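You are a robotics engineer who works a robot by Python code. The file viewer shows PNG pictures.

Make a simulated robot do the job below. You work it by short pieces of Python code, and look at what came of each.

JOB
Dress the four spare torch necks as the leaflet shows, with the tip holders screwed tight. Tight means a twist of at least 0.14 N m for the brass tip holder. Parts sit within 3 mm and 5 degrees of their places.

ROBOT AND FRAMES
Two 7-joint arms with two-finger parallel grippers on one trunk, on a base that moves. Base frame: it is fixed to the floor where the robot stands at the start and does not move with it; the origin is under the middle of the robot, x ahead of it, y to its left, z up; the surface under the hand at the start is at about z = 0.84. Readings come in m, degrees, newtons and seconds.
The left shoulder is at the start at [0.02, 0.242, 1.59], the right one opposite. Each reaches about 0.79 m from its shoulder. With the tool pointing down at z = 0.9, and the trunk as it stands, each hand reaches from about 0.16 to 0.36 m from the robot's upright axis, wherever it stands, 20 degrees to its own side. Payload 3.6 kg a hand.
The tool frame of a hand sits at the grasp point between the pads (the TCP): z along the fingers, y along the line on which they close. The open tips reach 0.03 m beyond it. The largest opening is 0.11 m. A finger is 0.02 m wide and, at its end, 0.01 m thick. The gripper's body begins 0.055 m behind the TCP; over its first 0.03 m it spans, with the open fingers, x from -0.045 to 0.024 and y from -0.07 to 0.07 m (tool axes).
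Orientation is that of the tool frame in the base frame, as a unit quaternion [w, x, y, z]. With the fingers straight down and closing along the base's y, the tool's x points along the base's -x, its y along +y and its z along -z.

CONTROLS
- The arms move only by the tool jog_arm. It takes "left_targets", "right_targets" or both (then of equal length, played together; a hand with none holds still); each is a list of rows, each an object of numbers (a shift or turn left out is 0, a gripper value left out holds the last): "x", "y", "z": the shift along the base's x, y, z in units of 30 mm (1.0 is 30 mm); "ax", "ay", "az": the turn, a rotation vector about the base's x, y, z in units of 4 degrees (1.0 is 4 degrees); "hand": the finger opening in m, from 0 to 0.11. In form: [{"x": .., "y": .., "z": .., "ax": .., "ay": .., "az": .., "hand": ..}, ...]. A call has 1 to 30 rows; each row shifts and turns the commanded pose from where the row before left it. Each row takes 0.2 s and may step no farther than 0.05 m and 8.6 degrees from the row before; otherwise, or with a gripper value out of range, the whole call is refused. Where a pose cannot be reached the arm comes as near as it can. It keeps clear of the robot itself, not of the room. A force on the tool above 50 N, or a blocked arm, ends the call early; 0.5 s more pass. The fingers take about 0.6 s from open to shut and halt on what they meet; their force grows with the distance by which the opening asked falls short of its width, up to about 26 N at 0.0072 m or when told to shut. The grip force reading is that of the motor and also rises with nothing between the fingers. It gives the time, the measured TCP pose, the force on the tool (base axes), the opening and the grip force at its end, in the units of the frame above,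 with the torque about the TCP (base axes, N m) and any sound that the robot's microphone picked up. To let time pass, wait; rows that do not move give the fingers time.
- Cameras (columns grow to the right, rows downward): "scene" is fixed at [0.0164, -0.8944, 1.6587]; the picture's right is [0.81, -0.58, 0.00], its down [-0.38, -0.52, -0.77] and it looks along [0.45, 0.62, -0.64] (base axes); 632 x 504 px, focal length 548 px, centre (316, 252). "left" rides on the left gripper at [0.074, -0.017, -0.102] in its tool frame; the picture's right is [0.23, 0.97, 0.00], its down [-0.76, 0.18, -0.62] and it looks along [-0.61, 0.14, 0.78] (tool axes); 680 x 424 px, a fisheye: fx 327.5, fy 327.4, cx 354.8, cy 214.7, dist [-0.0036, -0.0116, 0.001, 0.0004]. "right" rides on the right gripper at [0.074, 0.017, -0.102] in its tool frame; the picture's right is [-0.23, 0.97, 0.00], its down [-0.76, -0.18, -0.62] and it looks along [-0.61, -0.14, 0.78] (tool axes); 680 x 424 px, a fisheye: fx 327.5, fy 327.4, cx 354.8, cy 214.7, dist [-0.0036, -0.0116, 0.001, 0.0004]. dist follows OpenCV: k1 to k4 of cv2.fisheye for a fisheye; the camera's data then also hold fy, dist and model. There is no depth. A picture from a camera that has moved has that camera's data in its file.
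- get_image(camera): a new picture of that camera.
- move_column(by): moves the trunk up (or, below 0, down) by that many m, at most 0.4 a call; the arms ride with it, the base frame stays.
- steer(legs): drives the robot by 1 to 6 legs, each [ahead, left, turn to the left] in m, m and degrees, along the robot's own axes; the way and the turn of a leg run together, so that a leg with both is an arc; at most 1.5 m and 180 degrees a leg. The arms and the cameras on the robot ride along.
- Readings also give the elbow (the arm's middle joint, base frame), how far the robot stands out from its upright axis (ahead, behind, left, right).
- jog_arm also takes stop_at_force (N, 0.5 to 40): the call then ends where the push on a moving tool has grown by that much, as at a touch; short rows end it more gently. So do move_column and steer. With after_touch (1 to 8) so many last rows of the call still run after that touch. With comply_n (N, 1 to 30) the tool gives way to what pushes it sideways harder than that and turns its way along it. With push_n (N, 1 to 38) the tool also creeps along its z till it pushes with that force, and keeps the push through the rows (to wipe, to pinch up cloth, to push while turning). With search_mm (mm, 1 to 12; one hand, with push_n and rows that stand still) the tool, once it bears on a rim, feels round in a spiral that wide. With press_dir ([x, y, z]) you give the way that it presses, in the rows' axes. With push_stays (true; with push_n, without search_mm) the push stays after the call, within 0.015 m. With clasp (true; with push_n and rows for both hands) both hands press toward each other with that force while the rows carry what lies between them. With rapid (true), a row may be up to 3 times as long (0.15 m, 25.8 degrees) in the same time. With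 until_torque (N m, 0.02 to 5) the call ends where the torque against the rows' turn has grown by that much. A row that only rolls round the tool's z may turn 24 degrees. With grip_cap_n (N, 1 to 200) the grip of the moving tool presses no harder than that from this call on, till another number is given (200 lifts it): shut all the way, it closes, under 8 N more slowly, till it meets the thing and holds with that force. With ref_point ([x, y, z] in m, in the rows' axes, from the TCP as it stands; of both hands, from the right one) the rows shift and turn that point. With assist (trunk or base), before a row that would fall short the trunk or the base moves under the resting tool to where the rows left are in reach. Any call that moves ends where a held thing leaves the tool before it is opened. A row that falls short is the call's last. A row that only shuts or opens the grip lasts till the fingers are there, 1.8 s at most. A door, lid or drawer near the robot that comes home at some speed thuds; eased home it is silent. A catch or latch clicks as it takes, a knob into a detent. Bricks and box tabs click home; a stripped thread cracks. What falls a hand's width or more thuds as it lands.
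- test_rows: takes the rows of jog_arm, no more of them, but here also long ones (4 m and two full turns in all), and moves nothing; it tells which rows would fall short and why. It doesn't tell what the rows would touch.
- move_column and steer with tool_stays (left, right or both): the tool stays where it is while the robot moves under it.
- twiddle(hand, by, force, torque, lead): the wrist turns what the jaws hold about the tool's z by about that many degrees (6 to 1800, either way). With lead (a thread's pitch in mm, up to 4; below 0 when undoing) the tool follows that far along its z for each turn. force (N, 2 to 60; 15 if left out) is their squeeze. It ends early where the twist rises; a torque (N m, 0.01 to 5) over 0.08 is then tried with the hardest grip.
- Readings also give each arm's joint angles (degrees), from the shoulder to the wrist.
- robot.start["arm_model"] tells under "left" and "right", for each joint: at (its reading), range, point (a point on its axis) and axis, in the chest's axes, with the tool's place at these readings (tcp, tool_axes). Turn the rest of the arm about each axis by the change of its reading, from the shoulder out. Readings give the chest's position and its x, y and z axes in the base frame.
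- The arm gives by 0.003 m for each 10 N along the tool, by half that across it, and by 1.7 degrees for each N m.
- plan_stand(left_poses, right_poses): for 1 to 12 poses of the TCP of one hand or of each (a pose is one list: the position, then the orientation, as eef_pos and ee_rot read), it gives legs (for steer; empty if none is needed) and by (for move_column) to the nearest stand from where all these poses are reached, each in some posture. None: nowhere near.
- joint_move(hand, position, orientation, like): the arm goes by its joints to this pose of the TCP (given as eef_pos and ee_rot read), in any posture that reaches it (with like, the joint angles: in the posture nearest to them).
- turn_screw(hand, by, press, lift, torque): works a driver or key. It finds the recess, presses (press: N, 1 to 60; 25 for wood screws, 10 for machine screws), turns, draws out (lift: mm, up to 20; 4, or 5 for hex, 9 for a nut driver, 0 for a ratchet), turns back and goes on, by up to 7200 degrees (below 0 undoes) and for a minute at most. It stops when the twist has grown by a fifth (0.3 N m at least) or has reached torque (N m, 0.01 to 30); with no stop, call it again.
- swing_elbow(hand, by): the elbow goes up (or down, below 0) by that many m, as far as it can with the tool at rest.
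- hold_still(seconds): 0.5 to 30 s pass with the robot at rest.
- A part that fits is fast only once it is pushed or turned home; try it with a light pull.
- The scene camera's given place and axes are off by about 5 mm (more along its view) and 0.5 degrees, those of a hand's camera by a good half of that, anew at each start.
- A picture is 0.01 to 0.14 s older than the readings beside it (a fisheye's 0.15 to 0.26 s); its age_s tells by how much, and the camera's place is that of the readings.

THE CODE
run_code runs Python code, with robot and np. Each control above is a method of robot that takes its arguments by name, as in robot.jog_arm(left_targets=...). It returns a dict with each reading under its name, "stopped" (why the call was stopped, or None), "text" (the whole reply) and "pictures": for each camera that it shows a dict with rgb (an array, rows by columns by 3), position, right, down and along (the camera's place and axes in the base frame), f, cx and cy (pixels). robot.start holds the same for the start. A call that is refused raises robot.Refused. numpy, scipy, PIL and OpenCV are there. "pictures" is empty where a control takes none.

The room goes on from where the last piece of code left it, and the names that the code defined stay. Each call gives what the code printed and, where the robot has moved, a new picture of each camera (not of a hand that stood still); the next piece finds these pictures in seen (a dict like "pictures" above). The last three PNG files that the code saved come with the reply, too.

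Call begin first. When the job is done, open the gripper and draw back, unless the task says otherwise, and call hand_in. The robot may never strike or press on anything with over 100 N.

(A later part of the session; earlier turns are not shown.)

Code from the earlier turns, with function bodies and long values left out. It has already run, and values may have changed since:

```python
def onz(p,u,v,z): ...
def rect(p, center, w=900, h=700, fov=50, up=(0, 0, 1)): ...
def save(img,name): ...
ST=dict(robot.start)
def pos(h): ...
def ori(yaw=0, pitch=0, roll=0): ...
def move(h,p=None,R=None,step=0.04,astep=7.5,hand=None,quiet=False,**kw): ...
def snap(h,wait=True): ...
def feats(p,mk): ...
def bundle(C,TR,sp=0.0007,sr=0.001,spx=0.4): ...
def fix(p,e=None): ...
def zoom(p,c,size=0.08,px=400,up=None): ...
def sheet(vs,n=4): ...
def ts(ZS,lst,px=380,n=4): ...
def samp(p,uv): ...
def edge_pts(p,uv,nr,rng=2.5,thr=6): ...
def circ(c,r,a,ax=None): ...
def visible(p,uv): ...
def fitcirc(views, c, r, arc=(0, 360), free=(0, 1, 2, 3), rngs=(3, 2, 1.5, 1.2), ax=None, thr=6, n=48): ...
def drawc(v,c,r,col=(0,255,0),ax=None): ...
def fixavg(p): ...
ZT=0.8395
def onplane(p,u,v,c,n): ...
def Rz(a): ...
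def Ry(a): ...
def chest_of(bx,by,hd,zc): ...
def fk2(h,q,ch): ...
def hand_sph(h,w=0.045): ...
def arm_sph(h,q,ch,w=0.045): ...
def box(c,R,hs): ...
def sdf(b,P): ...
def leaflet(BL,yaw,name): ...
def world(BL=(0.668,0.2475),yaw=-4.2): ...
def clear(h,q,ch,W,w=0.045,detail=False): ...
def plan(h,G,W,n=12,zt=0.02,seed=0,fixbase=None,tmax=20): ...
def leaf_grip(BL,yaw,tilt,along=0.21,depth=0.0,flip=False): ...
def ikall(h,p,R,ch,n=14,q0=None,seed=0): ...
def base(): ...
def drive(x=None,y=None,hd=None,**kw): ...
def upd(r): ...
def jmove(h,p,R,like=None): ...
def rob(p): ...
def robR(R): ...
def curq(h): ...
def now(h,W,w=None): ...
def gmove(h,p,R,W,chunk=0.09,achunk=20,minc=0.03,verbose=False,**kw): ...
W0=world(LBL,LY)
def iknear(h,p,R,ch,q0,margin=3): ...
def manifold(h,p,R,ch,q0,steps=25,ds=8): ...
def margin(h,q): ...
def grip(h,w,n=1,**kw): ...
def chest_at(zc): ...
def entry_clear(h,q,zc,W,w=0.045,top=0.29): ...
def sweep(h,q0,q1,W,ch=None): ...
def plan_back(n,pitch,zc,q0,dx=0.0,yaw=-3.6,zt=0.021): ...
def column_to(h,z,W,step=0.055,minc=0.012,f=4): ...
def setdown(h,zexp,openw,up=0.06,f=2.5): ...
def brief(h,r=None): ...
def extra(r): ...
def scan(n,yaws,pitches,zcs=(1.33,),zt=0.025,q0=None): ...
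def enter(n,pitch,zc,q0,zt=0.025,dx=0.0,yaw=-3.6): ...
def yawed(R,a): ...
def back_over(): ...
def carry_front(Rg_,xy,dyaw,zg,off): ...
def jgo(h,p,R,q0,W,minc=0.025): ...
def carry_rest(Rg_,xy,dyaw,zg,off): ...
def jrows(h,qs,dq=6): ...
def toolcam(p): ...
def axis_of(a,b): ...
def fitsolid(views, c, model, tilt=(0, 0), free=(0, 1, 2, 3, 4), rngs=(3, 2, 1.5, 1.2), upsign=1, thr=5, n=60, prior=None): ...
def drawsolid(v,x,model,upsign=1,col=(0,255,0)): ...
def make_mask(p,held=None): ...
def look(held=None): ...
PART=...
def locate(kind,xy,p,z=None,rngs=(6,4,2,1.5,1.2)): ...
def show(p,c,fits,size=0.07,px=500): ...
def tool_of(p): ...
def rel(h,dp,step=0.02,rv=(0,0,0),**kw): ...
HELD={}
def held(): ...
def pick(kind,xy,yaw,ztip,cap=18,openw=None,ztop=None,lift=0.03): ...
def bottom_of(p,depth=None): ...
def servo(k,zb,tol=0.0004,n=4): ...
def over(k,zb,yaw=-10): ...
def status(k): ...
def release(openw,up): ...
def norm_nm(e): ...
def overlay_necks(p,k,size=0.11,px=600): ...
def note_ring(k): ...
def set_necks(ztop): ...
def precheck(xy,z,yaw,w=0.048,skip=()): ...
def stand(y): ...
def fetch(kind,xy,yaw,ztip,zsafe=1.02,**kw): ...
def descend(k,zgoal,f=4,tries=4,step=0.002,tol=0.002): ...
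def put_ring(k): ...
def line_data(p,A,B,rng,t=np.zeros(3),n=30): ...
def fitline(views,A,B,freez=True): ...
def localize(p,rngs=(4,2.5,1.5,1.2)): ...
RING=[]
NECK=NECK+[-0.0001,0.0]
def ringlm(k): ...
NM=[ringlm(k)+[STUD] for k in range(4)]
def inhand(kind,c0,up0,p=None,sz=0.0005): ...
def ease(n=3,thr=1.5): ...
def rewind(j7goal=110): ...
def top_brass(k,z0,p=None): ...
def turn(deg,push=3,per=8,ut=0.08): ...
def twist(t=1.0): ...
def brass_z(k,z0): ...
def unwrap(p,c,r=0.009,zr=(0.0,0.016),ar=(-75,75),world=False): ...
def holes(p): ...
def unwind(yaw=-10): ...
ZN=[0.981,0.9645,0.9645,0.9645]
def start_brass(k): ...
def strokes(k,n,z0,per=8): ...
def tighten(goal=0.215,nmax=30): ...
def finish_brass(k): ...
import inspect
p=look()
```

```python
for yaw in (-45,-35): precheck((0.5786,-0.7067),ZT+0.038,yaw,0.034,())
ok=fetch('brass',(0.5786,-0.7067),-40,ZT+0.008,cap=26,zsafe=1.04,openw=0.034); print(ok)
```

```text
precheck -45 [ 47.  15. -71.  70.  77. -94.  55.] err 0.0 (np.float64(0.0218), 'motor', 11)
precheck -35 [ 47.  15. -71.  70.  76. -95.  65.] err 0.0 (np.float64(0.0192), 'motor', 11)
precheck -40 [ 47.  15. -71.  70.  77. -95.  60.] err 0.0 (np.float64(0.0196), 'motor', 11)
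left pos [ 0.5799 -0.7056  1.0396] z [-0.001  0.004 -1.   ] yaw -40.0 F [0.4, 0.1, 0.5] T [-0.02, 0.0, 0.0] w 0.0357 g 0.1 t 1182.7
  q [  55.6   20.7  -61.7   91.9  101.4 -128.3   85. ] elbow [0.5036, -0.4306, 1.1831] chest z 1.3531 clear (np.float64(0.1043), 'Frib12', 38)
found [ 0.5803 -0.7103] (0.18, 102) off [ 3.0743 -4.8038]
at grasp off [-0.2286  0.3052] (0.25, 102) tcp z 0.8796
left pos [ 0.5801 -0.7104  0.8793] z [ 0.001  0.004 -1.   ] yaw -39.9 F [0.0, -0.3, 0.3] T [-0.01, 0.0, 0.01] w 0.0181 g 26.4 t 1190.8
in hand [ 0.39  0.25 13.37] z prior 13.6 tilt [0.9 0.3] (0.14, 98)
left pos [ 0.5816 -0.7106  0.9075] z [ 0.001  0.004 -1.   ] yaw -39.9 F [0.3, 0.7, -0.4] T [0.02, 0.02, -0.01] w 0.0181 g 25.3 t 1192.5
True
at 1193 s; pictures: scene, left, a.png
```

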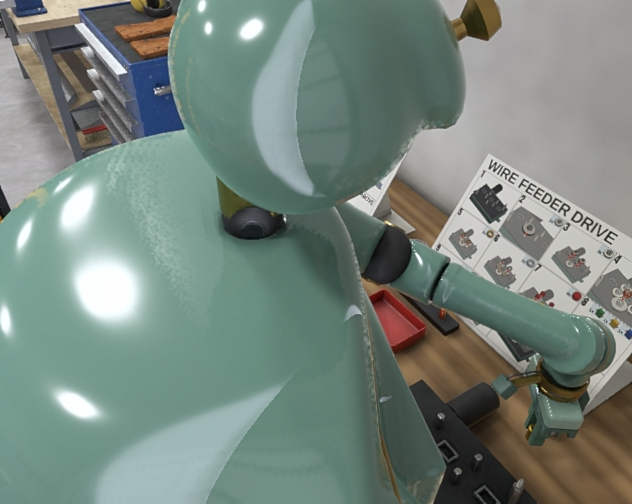

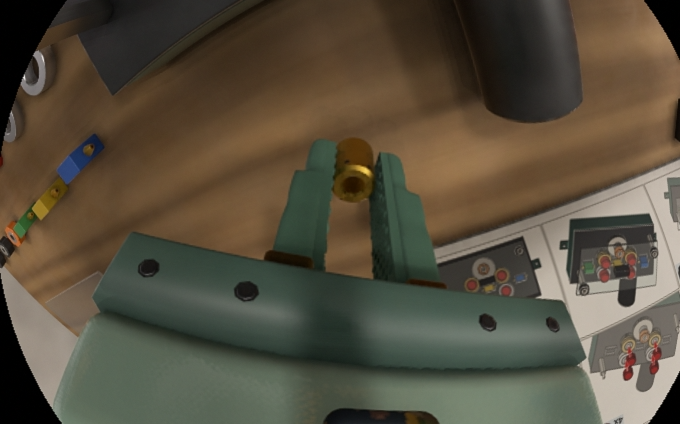

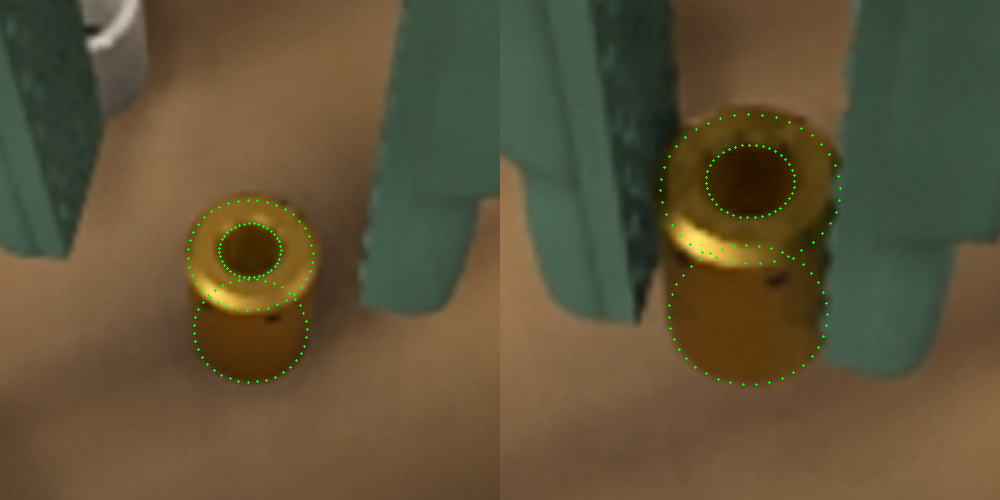

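```python
stand(-0.21)
inhand('brass',HELD['c'],HELD['up'])
ok=start_brass(3); print(ok)
```

```text
left pos [ 0.4993 -0.5236  1.0624] z [ 0.009 -0.008 -1.   ] yaw -20.2 F [-0.7, 0.9, -0.7] T [0.0, 0.03, -0.02] w 0.0181 g 25.8 t 1196.3
  q [  44.2   58.   -57.8  133.   106.3 -120.6  107.6] elbow [0.4551, -0.2352, 1.2242] chest z 1.3537 clear (np.float64(0.1377), 'pins', 1)
base [0.1284, -0.2086, -20.6] None [0.366, 0.305, 0.563, 0.439] chest [0.1412, -0.2138, 1.3542]
in hand [ 0.52  0.33 13.22] z prior 13.4 tilt [0.8 0.3] (0.09, 91)
left pos [ 0.5252 -0.0494  1.0402] z [ 0.004 -0.004 -1.   ] yaw -10.0 F [-0.3, 0.4, -0.5] T [0.0, 0.02, 0.01] w 0.0181 g 25.7 t 1201.4
  q [  37.3   65.5  -53.7  129.4  100.1 -110.2  103. ] elbow [0.4358, 0.2264, 1.2382] chest z 1.3542 clear (np.float64(0.0581), 'neck3', 8)
 err mm [ 2.16 -0.87 -5.14] tilt [-0.5  -0.96] t [-0.1  0.1 -0.2] (0.19, 179)
 err mm [-1.26  0.04 -0.53] tilt [ 0.13 -0.11] t [ 0.8  0.7 -0.8] (0.17, 187)
 err mm [0.08 0.08 0.09] tilt [ 0.11 -0.06] t [ 0.5  0.2 -1.3] (0.21, 186)
  >> stopped in row 8 (left hand): touch
 bottom z 0.9616 off [ 0.43 -0.35] F [0.5, -0.2, -0.9] T [-0.01, 0.01, 0.02] w 0.0181 (0.19, 182)
  >> stopped in row 6 (left hand): touch
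 bottom z 0.9554 off [0.75 0.29] F [-1.2, -0.4, -2.1] T [0.05, 0.01, 0.03] w 0.018 (0.2, 187)
 bottom z 0.9554 off [0.74 0.27] F [-1.1, 0.6, 2.8] T [0.04, 0.05, -0.02] w 0.018 (0.22, 187)
 bottom z 0.9551 off [-0.32  0.09] F [1.3, -1.7, 3.4] T [0.05, 0.0, 0.01] w 0.0175 (0.22, 152)
turned 200 [34.0, 62.6, -57.3, 124.1, 91.6, -104.6, -101.6]
True
at 1219 s; pictures: scene, right, left
```

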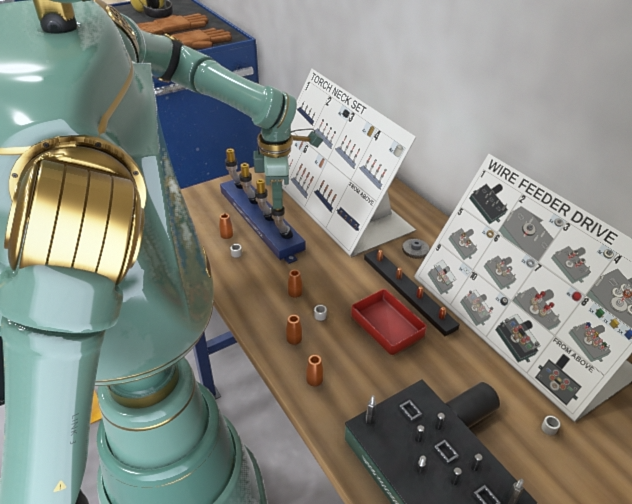

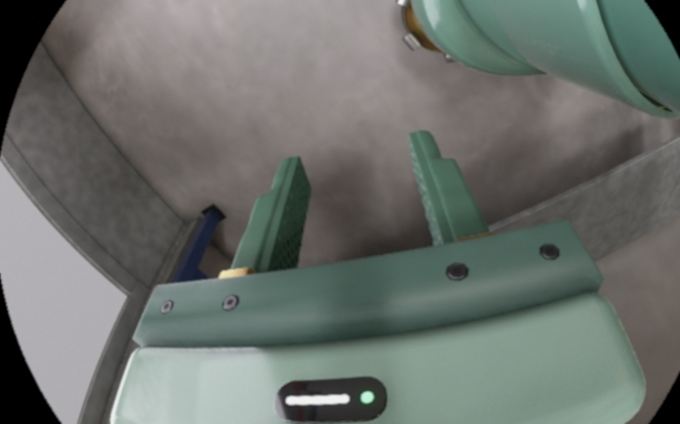

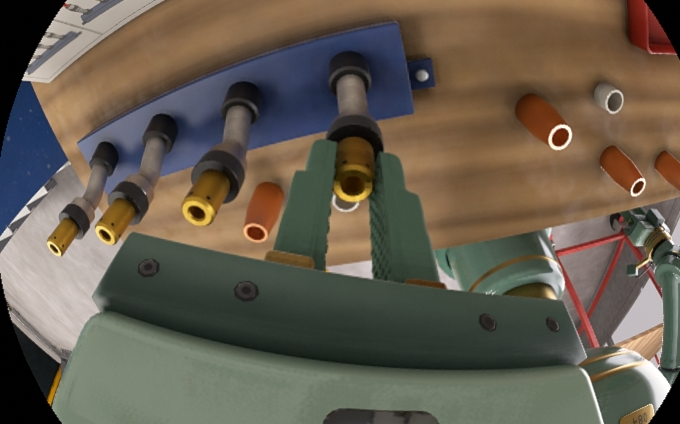

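```python
ok=strokes(3,5,0.956); print(ok); brief('left')
```

```text
holder bottom z 0.9554 (0.21, 81) tool off [ 0.4  -0.16] tcp z 0.9929
j7 -16.2 [4.0, 3.4, 3.5] [0.03, -0.21, 0.03]
j7 -134.4 [3.2, 0.8, 3.9] [-0.04, 0.04, 0.03]
 holder bottom z 0.9546 (0.26, 82) tool off [ 0.43 -0.68] tcp z 0.9911
j7 -17.0 [6.5, 1.9, 2.0] [0.17, -0.03, 0.03]
j7 -135.4 [6.2, -4.8, 2.5] [-0.07, -0.13, -0.02]
 holder bottom z 0.9537 (0.22, 83) tool off [-0.07 -0.6 ] tcp z 0.9881
j7 -16.2 [6.4, 3.2, 0.9] [-0.05, -0.13, 0.04]
j7 -134.9 [7.6, -1.1, 2.6] [-0.24, -0.01, 0.04]
 holder bottom z 0.9526 (0.32, 82) tool off [-1.24  0.59] tcp z 0.9857
j7 -16.4 [1.7, 3.3, 2.8] [0.01, 0.09, 0.03]
  >> stopped in row 8 (left hand): the torque grew by the amount asked; the commanded pose is now the measured one
j7 -53.1 [-0.4, 1.4, 0.9] [0.0, 0.02, -0.08]
True
left pos [ 0.5274 -0.05    0.9835] z [-0.01  0.   -1.  ] yaw -159.7 F [-0.4, 1.4, 0.9] T [0.0, 0.02, -0.08] w 0.0183 g 26.1 t 1276.5
at 1276 s; pictures: scene, left, a.png
```

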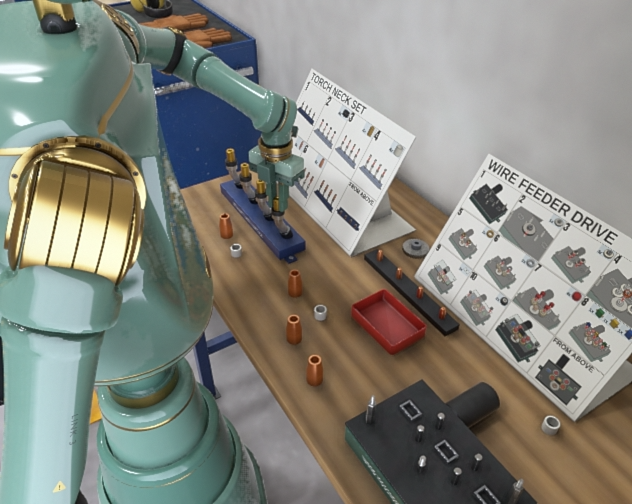

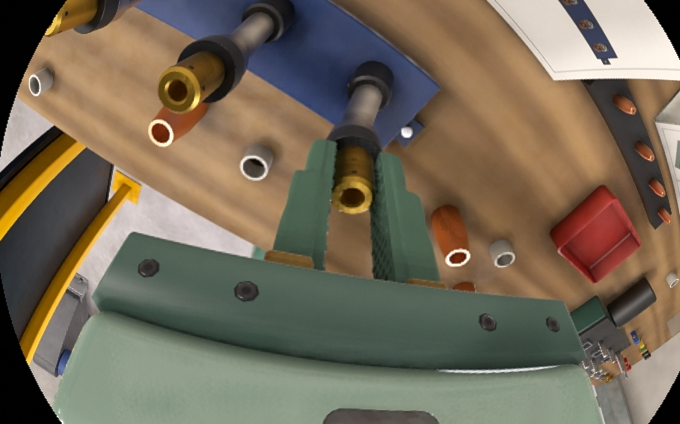

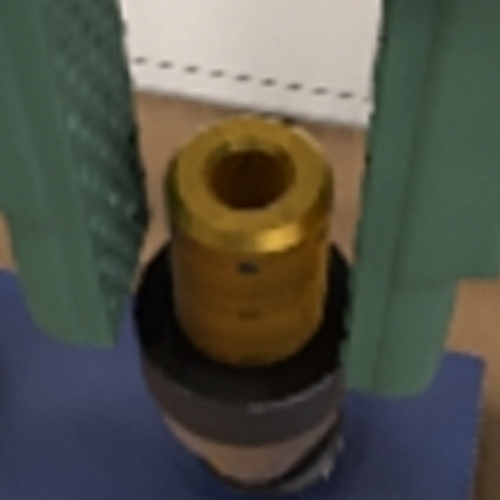

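```python
grip('left',0.027); rel('left',[0,0,0.004]); grip('left',0.0,grip_cap_n=200); ease(); brief('left')
ok=tighten(); print(ok); brief('left')
```

```text
left pos [ 0.5267 -0.0509  0.9895] z [-0.008 -0.003 -1.   ] yaw -159.0 F [-1.0, -0.1, 1.7] T [0.03, -0.01, 0.0] w 0.0182 g 26.1 t 1279.7
turned 58 twists [0.16, 0.17, 0.14, 0.16, 0.21, 0.19, 0.2, 0.13, 0.21, 0.23, 0.15, 0.19, 0.13, 0.12, 0.14, 0.12, 0.07, 0.05, -0.02, 0.16, 0.21, 0.2, 0.23, 0.21, 0.26]
True
left pos [ 0.5268 -0.0495  0.9888] z [-0.006  0.002 -1.   ] yaw 141.9 F [-1.5, -3.1, 0.1] T [0.05, 0.04, 0.13] w 0.0176 g 26.2 t 1298.1
at 1298 s; pictures: scene, left, b.png
```

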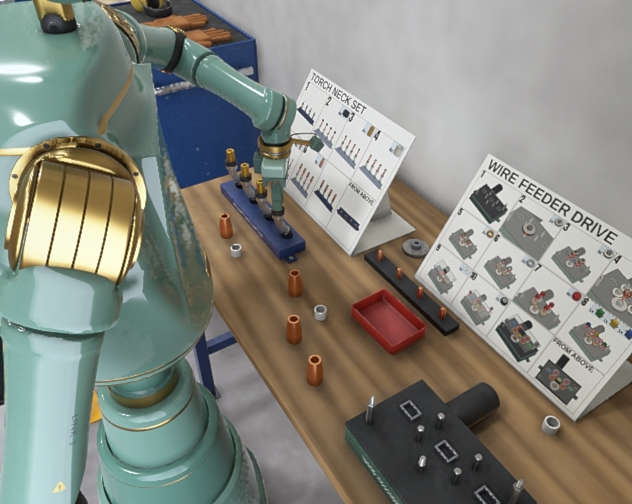

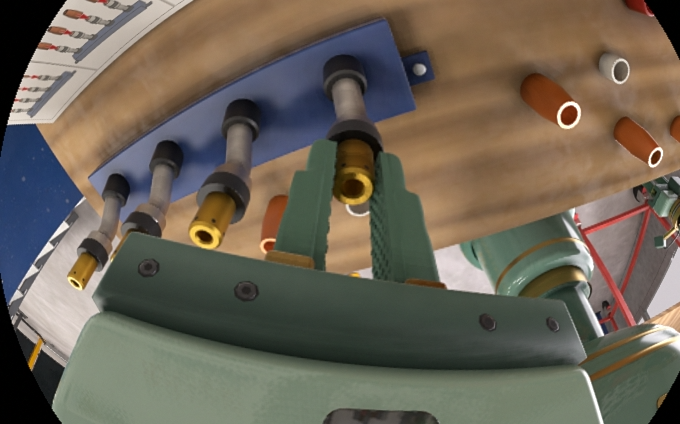

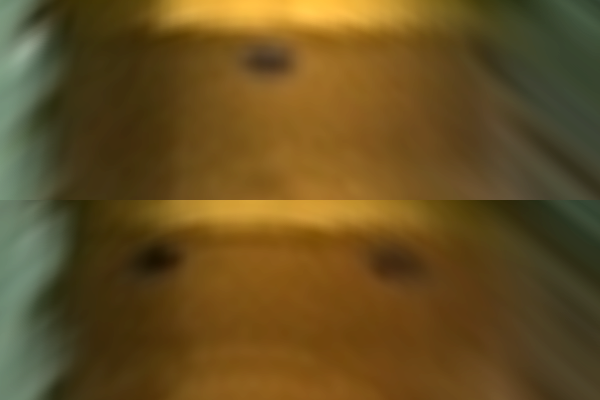

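```python
print(ST.get('text'))
finish_brass(3)
p=localize(look()); print(p['fit'],p['t'])
save(sheet([zoom(p,[*NECK[k],0.96],0.06,400) for k in range(4)],4),'a.png')
```

```text
clock: 1298.1
left_eef_pos: [0.5268, -0.0495, 0.9888]
left_ee_rot: [0.0, 0.945, -0.326, -0.003]
left_contact_force: [-1.5, -3.1, 0.1]
left_mean force: [-1.63, -2.87, 0.86]
left_ft_torque: [0.05, 0.04, 0.13]
left_grip_width: 0.0176
left_grasp_force: 26.2
left_joint angles: [41.4, 64.5, -67.0, 123.5, 90.2, -98.2, -110.5]
left_elbow: [0.4422, 0.2224, 1.236]
right_eef_pos: [0.1033, -0.5617, 0.655]
right_ee_rot: [0.0, 0.173, 0.985, 0.001]
right_contact_force: [0.3, 0.0, 0.1]
right_mean force: [0.16, 0.16, 0.24]
right_ft_torque: [0.04, 0.0, -0.03]
right_grip_width: 0.0502
right_grasp_force: 0.0
right_joint angles: [-23.1, 25.9, -19.5, 72.2, 32.8, -47.1, 25.3]
right_elbow: [-0.0624, -0.5337, 1.0837]
trunk travel left (down, up): [-0.466, 0.297]
robot x, y, heading: [0.1284, -0.2088, -20.6]
stands out: [0.419, 0.305, 0.582, 0.439]
chest position: [0.1403, -0.214, 1.3519]
chest axes: [[0.9354, -0.3512, -0.0402], [0.3515, 0.9362, 0.0004], [0.0375, -0.0145, 0.9992]]
 holder bottom z 0.9520 (0.29, 83) tool off [2.36 0.32] tcp z 1.0285
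(0.23, 213) [-0.0001 -0.0002 -0.0009]
at 1305 s; pictures: scene, left, c.png, a.png
```

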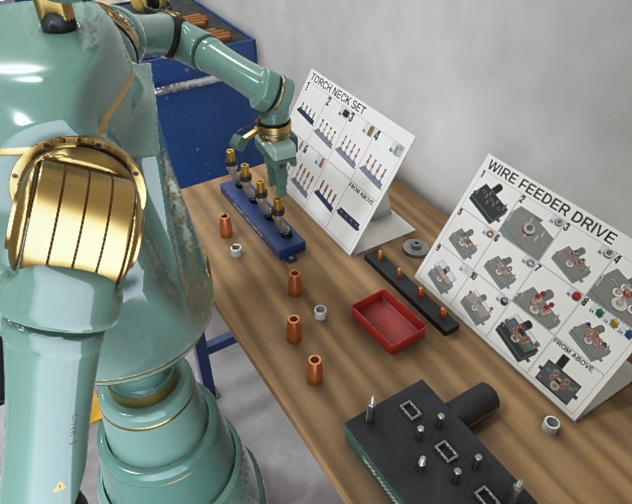

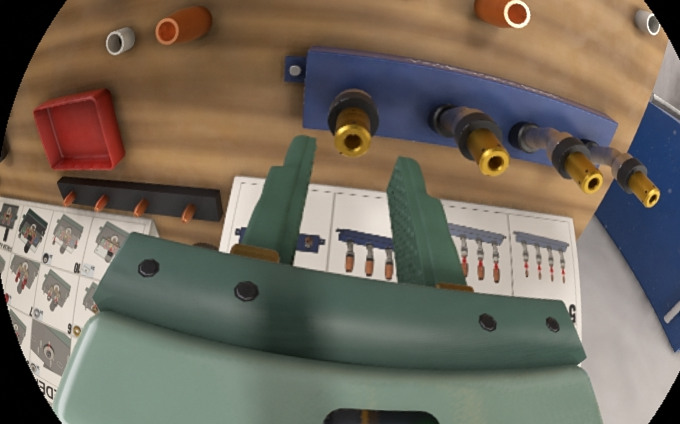

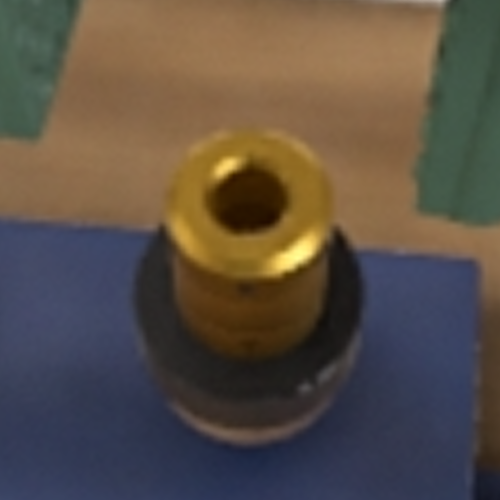

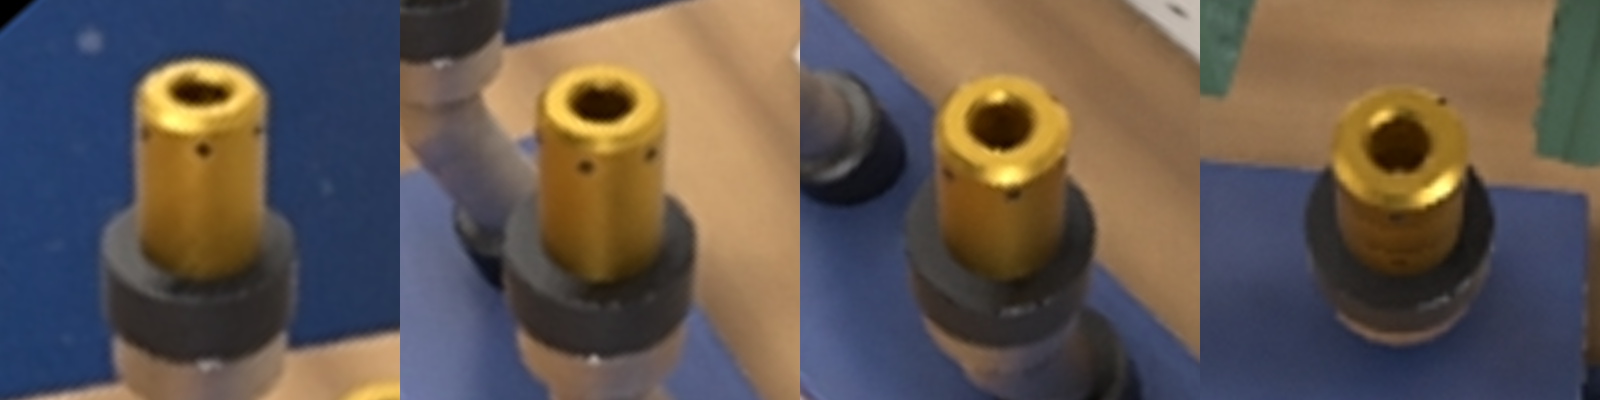

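```python
print(NM[3]); print(ZN)
for yaw in (-30,-10,10): precheck((0.4323,-0.0129),ZT+0.036,yaw,0.042,())
```

```text
[(0.9521, 0.01485, [(-85, 85)], np.float64(-0.00012622165032538657), np.float64(0.0002233442341436076)), (0.941, 0.01485, [(105, 255)], np.float64(-0.00012622165032538657), np.float64(0.0002233442341436076))]
[0.981, 0.981, 0.981, 0.981]
precheck -30 [ 30.  65. -84. 122.  58. -75.  80.] err 0.0 (np.float64(0.0113), 'neck2', 39)
precheck -10 [ 28.  65. -82. 122.  58. -76.  99.] err 0.0 (np.float64(0.0279), 'neck2', 39)
precheck 10 [ 25.  65. -79. 122.  58. -76. 119.] err 0.0 (np.float64(0.0216), 'neck3', 15)
at 1305 s; pictures: none, as the robot has not moved
```

```python
ok=fetch('white',(0.4323,-0.0129),-8,ZT+0.006,cap=12,zsafe=1.04,openw=0.042); print(ok)
```

```text
precheck -8 [ 27.  65. -81. 122.  58. -76. 101.] err 0.0 (np.float64(0.0298), 'neck2', 39)
  >> left hand out of reach, approached as far as the arm can: row 4 (row 4: joint 4 at its end (1 is at the shoulder); short by 0.023 m and 0.0 degrees)
HALT None (np.float64(0.0714), 'neck2', 7)
left pos [ 0.4523 -0.021   1.0393] z [ 0.002  0.004 -1.   ] yaw -8.7 F [1.2, 0.1, 0.7] T [0.02, 0.02, 0.0] w 0.0356 g 0.0 t 1306.8
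  q [ 45.8  77.3 -73.4 144.   90.3 -97.6 109.1] elbow [0.4181, 0.2613, 1.2874] chest z 1.353 clear (np.float64(0.0714), 'neck2', 7)
False
at 1307 s; pictures: scene, left
```

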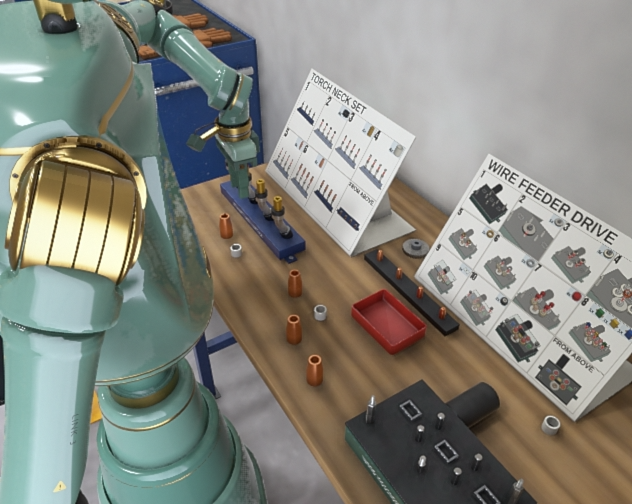

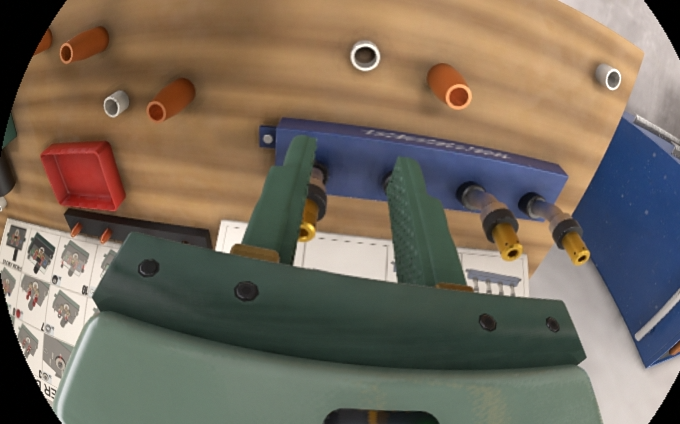

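```python
ok=gmove('left',[0.4323,-0.0129,0.975],ori(-8,0),W0,chunk=0.15,achunk=40,minc=0.015)
if ok: ok=pick('white',(0.4323,-0.0129),-8,ZT+0.006,cap=12,openw=0.042); print(ok)
```

```text
left pos [ 0.4346 -0.0124  0.9752] z [-0.006 -0.002 -1.   ] yaw -7.7 F [0.0, -0.8, -1.0] T [-0.04, -0.01, -0.02] w 0.0356 g 0.0 t 1307.8
  q [ 36.1  75.1 -78.1 139.2  73.6 -87.7 107.1] elbow [0.4087, 0.2587, 1.2648] chest z 1.353 clear (np.float64(0.0621), 'neck2', 38)
found [ 0.432 -0.013] (0.24, 115) off [0.6575 0.0449]
at grasp off [1.0041 1.5894] (0.31, 115) tcp z 0.8762
left pos [ 0.4334 -0.0121  0.8769] z [-0.    -0.002 -1.   ] yaw -8.3 F [0.4, -0.2, 0.6] T [-0.03, 0.04, -0.04] w 0.0236 g 10.0 t 1316.5
in hand [ 0.63  0.14 16.58] z prior 16.7 tilt [-0.1  0.2] (0.16, 110)
left pos [ 0.4312 -0.013   0.908 ] z [-0.    -0.002 -1.   ] yaw -8.3 F [-0.4, 0.3, 0.5] T [-0.02, 0.03, -0.01] w 0.0236 g 10.3 t 1318.3
True
at 1318 s; pictures: scene, left, a.png
```

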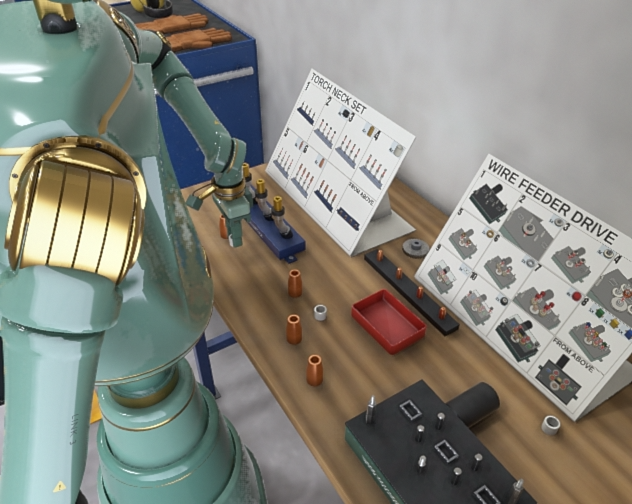

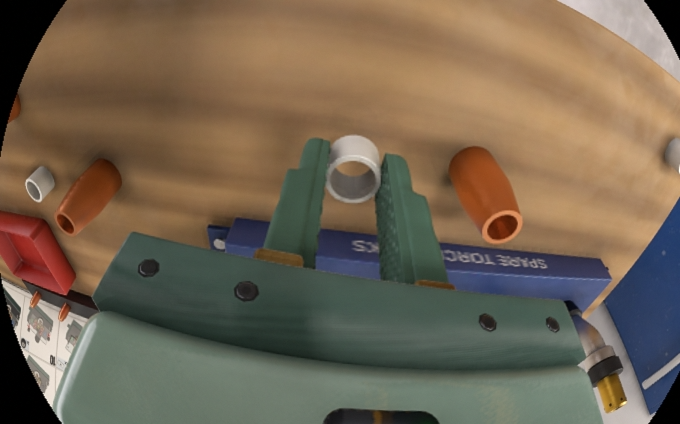

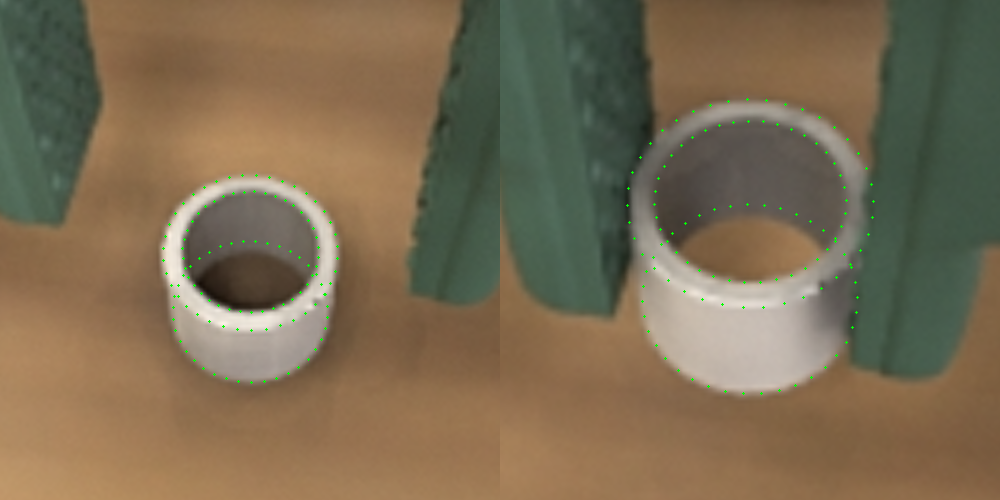

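```python
move('left',[*pos('left')[:2],0.975],None,quiet=True)
ok=gmove('left',[0.47,0.0,1.04],ori(-10,0),W0,chunk=0.15,achunk=40,minc=0.015)
k=0
if ok and over(k,0.980+0.010):
    p,e=servo(k,0.980+0.003,tol=0.0004)
    save(zoom(p,[*NECK[k],0.98],0.08,600),'a.png')
```

```text
left pos [0.4709 0.0016 1.0404] z [ 0.     0.002 -1.   ] yaw -9.5 F [0.9, -0.1, -0.5] T [0.02, -0.01, 0.0] w 0.0236 g 9.7 t 1320.2
  q [ 43.2  82.  -69.6 141.2  91.3 -92.9  99.7] elbow [0.4026, 0.2729, 1.3015] chest z 1.353 clear (np.float64(0.0573), 'neck2', 7)
left pos [0.5395 0.1857 1.0383] z [ 0.002  0.002 -1.   ] yaw -10.0 F [0.9, -0.1, 0.3] T [0.01, 0.0, 0.02] w 0.0236 g 9.9 t 1322.9
  q [ 42.8 104.2 -74.2 116.8 102.6 -65.7  44.5] elbow [0.3301, 0.306, 1.3926] chest z 1.3499 clear (np.float64(0.0387), 'neck0', 7)
 err mm [ 1.36 -2.71 -7.82] tilt [-0.37  0.23] t [-1.3 -0.7  0.5] (0.16, 197)
 err mm [-1.43  0.48  0.02] tilt [-0.42  0.21] t [ 0.3 -0.2  0.1] (0.15, 194)
 err mm [0.83 0.19 0.48] tilt [-0.42  0.23] t [-0.6  0.3  0.9] (0.15, 188)
 err mm [-0.06 -0.76 -0.3 ] tilt [-0.4   0.22] t [-1.  -0.3 -0.2] (0.15, 190)
at 1328 s; pictures: scene, left, a.png
```

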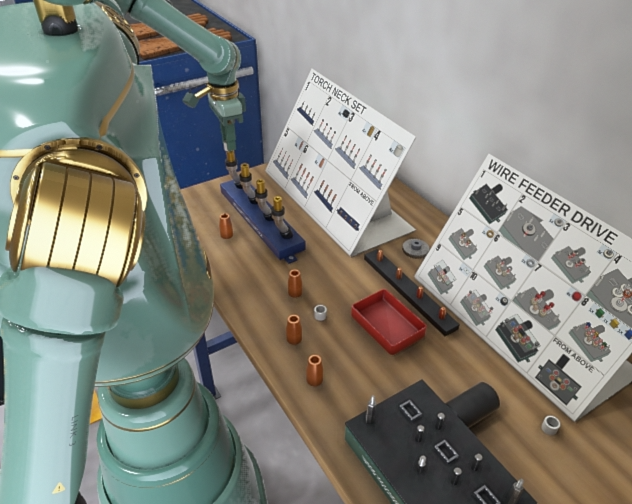

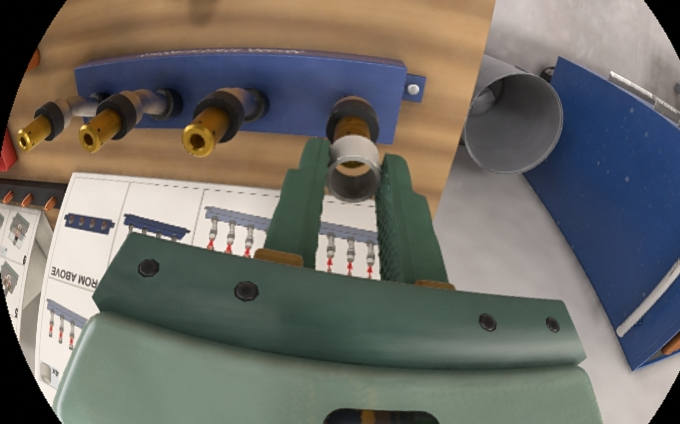

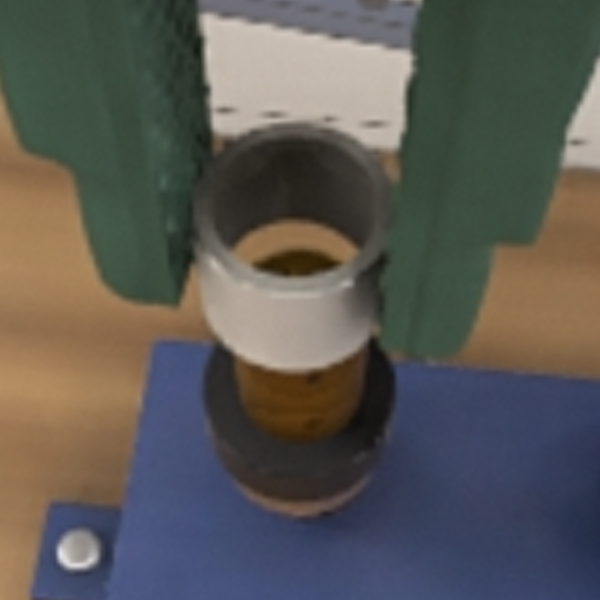

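```python
rel('left',[*(e[:2]*0.5),0])
r=rel('left',[0,0,-0.010],step=0.001,stop_at_force=3); p,b_=status(k)
if not r['stopped']:
    ok=descend(k,0.952,f=3,tries=3); print(ok)
p,b_=status(k); save(zoom(p,[*NECK[k],0.965],0.08,600),'a.png')
```

```text
>> stopped in row 7 (left hand): touch
 bottom z 0.9785 off [-0.07  0.61] F [-0.4, -1.1, 0.4] T [0.0, 0.0, -0.03] w 0.0236 (0.16, 181)
 bottom z 0.9785 off [-0.06  0.61] F [0.0, 0.0, 1.2] T [0.0, -0.01, -0.01] w 0.0236 (0.16, 182)
at 1331 s; pictures: scene, left, a.png
```

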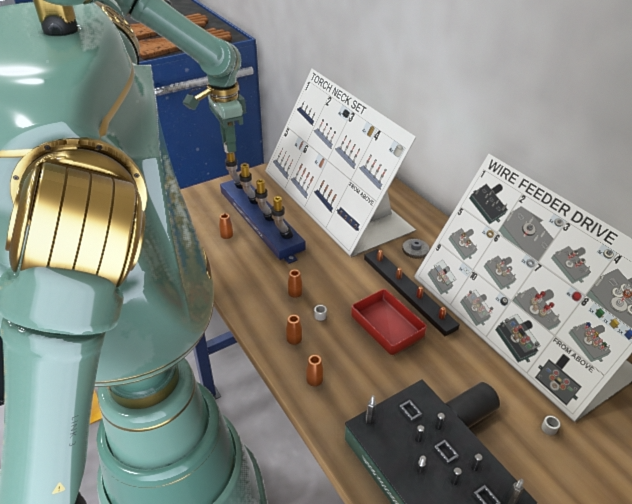

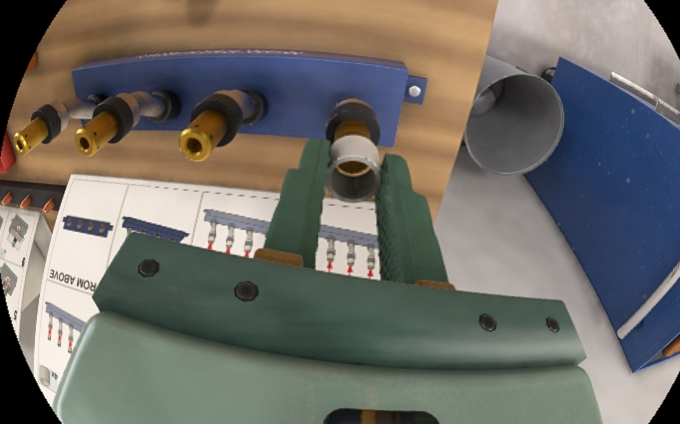

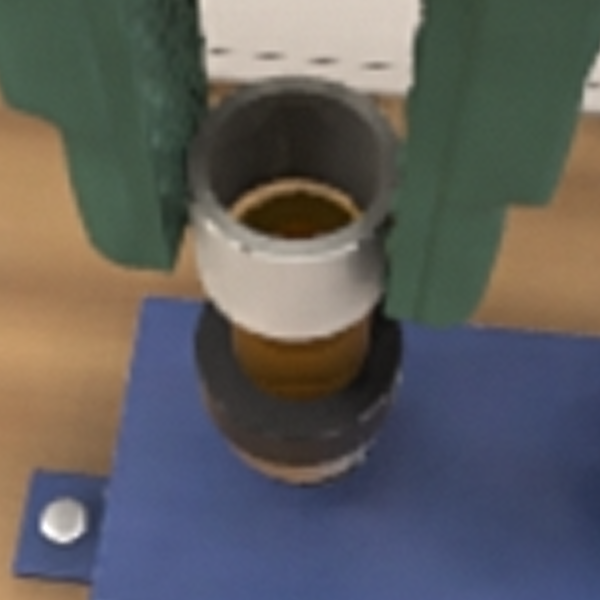

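```python
rel('left',[0.0,-0.0005,0.0003])
ok=descend(k,0.952,f=3,tries=3,step=0.0015); print(ok)
p,b_=status(k); save(zoom(p,[*NECK[k],0.965],0.08,600),'a.png')
```

```text
bottom z 0.9784 off [0.45 0.11] F [-1.6, 0.3, -0.1] T [0.0, 0.04, 0.01] w 0.0236 (0.16, 188)
  >> stopped in row 3 (left hand): touch
 bottom z 0.9786 off [0.42 0.26] F [0.2, -0.5, 0.5] T [0.01, 0.0, -0.01] w 0.0236 (0.15, 190)
  >> stopped in row 19 (left hand): touch
 bottom z 0.9525 off [-0.13  0.5 ] F [0.5, -0.3, 1.1] T [0.0, 0.0, 0.0] w 0.0236 (0.18, 156)
True
 bottom z 0.9525 off [-0.1   0.49] F [-1.1, -0.4, 1.1] T [-0.01, -0.01, 0.0] w 0.0236 (0.17, 154)
at 1339 s; pictures: scene, left, a.png
```

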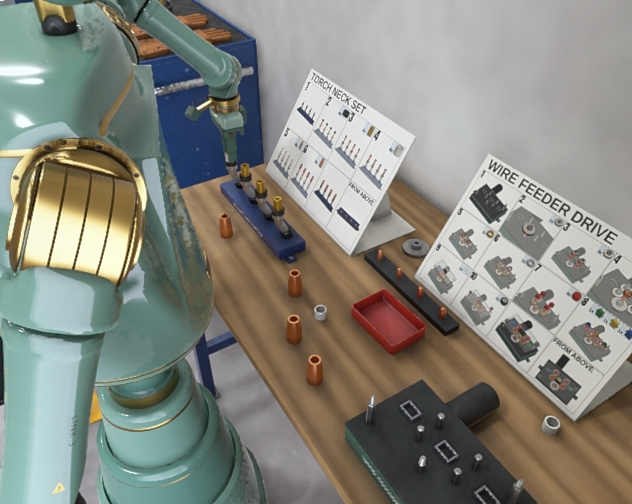

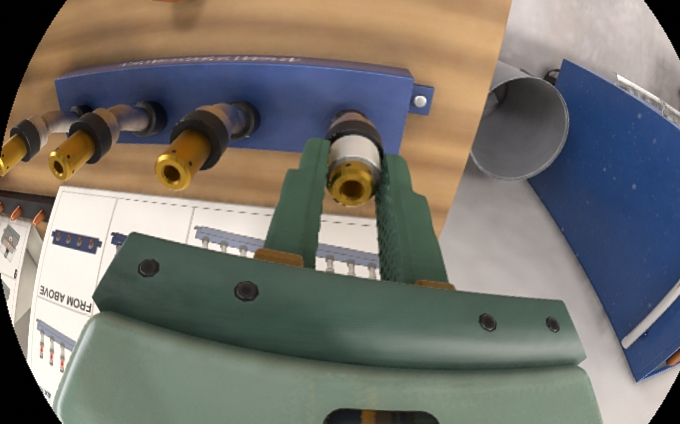

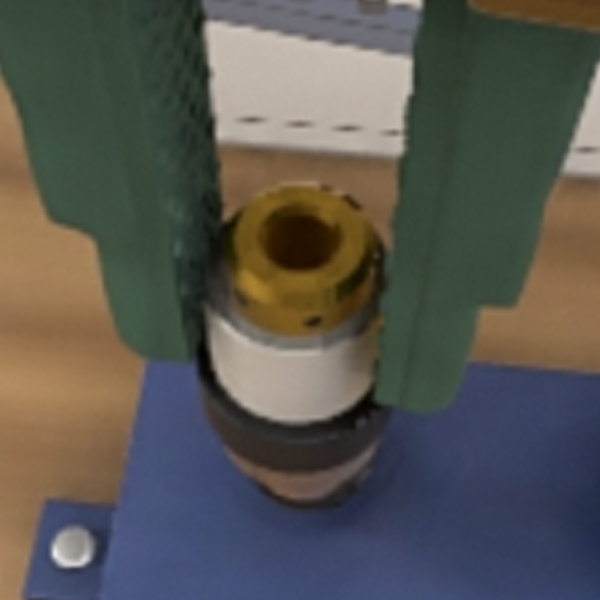

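```python
def sleevelm(k):
    a,b_=RING[k]; d=(a[:2]+b_[:2])/2-NECK[k]
    return [(0.9521,0.01485,[(-90,-60),(60,90)],*d),(0.941,0.01485,[(105,255)],*d),(0.9785,0.0043,[(0,354)],0.0,0.0)]
def finish_sleeve(k):
    upd(robot.jog_arm(left_targets=[{}]*5,push_n=5)); p,b_=status(k)
    release(0.04,0.04); NM[k]=sleevelm(k)
    p=localize(look()); f=fitsolid([p],[*NECK[k],0.972],[(0,0.012,[(100,260)]),(0.02,0.012,[(105,255)])],free=(2,),rngs=(3,2,1.5,1.2))
    g=fitsolid([p],[*NECK[k],0.9785],[(0,0.0043,[(0,354)])],free=(0,1),rngs=(2,1.5,1.2))
    print('sleeve top',f[0][2].round(4),f[1:],'hole off',((g[0][:2]-NECK[k])*1000).round(2),g[1:],p['fit'])
    v=zoom(p,[*NECK[k],0.965],0.07,500); save(v,'a.png')
finish_sleeve(0)
```

```text
bottom z 0.9525 off [-0.05  0.5 ] F [0.0, 0.6, 3.7] T [-0.03, 0.01, 0.01] w 0.0236 (0.19, 156)
left pos [0.5409 0.1904 1.0257] z [ 0.002  0.002 -1.   ] yaw -10.0 F [0.2, -0.6, 0.3] T [0.0, 0.01, 0.04] w 0.0403 g 0.0 t 1343.9
sleeve top 0.9721 (0.46, 40) hole off [-0.04 -0.01] (0.18, 59) (0.16, 243)
at 1344 s; pictures: scene, left, a.png
```

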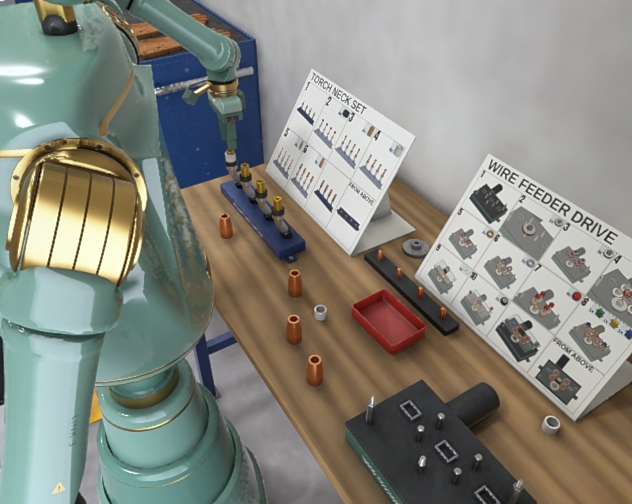

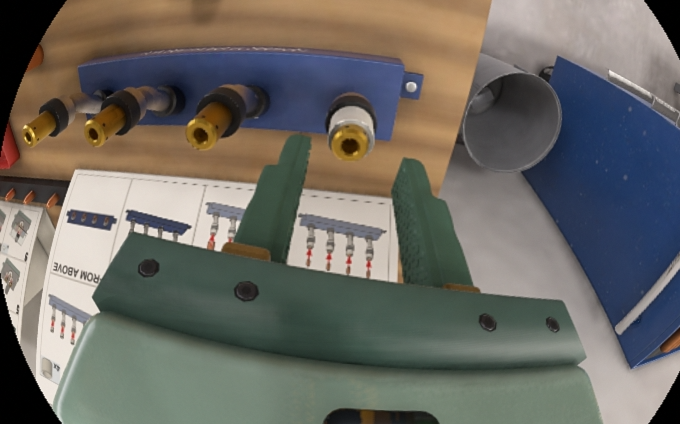

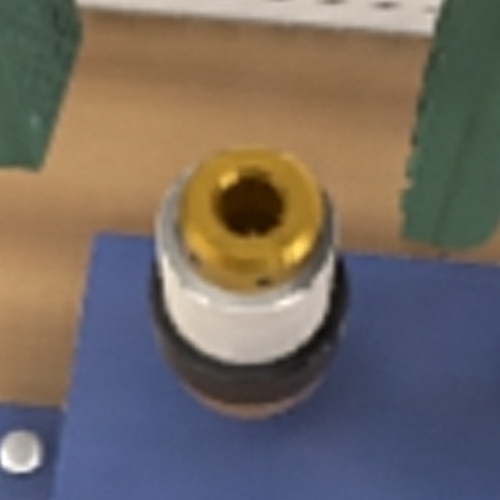

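```python
for yaw in (-10,15,40): precheck((0.394,0.240),ZT+0.036,yaw,0.042,())
for yaw in (-10,15,40): precheck((0.394,0.240),0.99,yaw,0.042,())
for yaw in (-10,15,40): precheck((0.44,0.240),1.03,yaw,0.042,())
```

```text
precheck -10 [  28.   95. -103.  109.   47.  -22.   65.] err 0.0 (np.float64(0.091), 'neck0', 27)
precheck 15 [  30.   95. -105.  109.   47.  -22.   90.] err 0.0 (np.float64(0.071), 'neck0', 15)
precheck 40 [  32.   95. -107.  109.   47.  -22.  114.] err 0.0 (np.float64(0.0569), 'neck0', 15)
precheck -10 [  42.  117. -103.  126.   76.  -35.   39.] err 0.0 (np.float64(0.115), 'neck0', 26)
precheck 15 [  44.  117. -105.  126.   77.  -36.   63.] err 0.0 (np.float64(0.0994), 'neck0', 14)
precheck 40 [  46.  118. -106.  126.   77.  -37.   88.] err 0.0 (np.float64(0.0895), 'neck0', 14)
precheck -10 [ 42. 119. -91. 125.  94. -46.  31.] err 0.0 (np.float64(0.0964), 'neck0', 0)
precheck 15 [ 41. 119. -91. 125.  94. -45.  56.] err 0.0 (np.float64(0.086), 'neck0', 0)
precheck 40 [ 40. 119. -90. 125.  94. -44.  81.] err 0.0 (np.float64(0.079), 'neck0', 0)
at 1344 s; pictures: none, as the robot has not moved
```

```python
def put_sleeve(k):
    if not over(k,0.980+0.010): return False
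    p,e=servo(k,0.980+0.003,tol=0.0004,n=3)
    if np.linalg.norm(e[:2])>0.0004: rel('left',[*(e[:2]*0.5),0])
    r=rel('left',[0,0,-0.010],step=0.001,stop_at_force=3)
    return descend(k,0.952,f=3,tries=4,step=0.0015)
ok=gmove('left',[0.46,0.225,1.03],ori(0,0),W0,chunk=0.15,achunk=40,minc=0.015) and gmove('left',[0.394,0.240,0.96],ori(10,0),W0,chunk=0.15,achunk=40,minc=0.015)
if ok: ok=pick('white',(0.394,0.240),10,ZT+0.006,cap=12,openw=0.042); print(ok)
```

```text
left pos [0.4592 0.224  1.0312] z [ 0.004  0.002 -1.   ] yaw -0.6 F [0.2, 0.6, 0.4] T [0.01, -0.03, -0.01] w 0.0403 g 0.1 t 1345.5
  q [ 39.7 116.4 -86.  124.6  94.6 -48.   45.4] elbow [0.2851, 0.3038, 1.4409] chest z 1.35 clear (np.float64(0.0735), 'neck0', 0)
left pos [0.3947 0.2407 0.9578] z [-0.005 -0.007 -1.   ] yaw 10.1 F [-1.9, 0.6, 0.1] T [-0.01, -0.03, -0.01] w 0.0403 g 0.0 t 1346.7
  q [  39.1  110.9 -104.8  121.6   69.7  -30.5   63.7] elbow [0.2995, 0.3088, 1.4121] chest z 1.3499 clear (np.float64(0.084), 'neck0', 14)
found [0.397  0.2491] (0.21, 115) off [ 3.3304 10.0819]
at grasp off [-0.0819 -0.895 ] (0.25, 115) tcp z 0.8764
left pos [0.3982 0.2495 0.876 ] z [ 0.004  0.    -1.   ] yaw 10.0 F [0.2, 0.9, -0.6] T [-0.02, 0.0, 0.01] w 0.0238 g 10.2 t 1355.2
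in hand [ 0.25  0.17 16.53] z prior 16.9 tilt [0.2 0.2] (0.14, 108)
left pos [0.3975 0.2476 0.9057] z [ 0.004  0.    -1.   ] yaw 10.0 F [0.8, -0.6, -0.1] T [0.0, 0.02, -0.03] w 0.0238 g 9.9 t 1357.0
True
at 1357 s; pictures: scene, left, a.png
```

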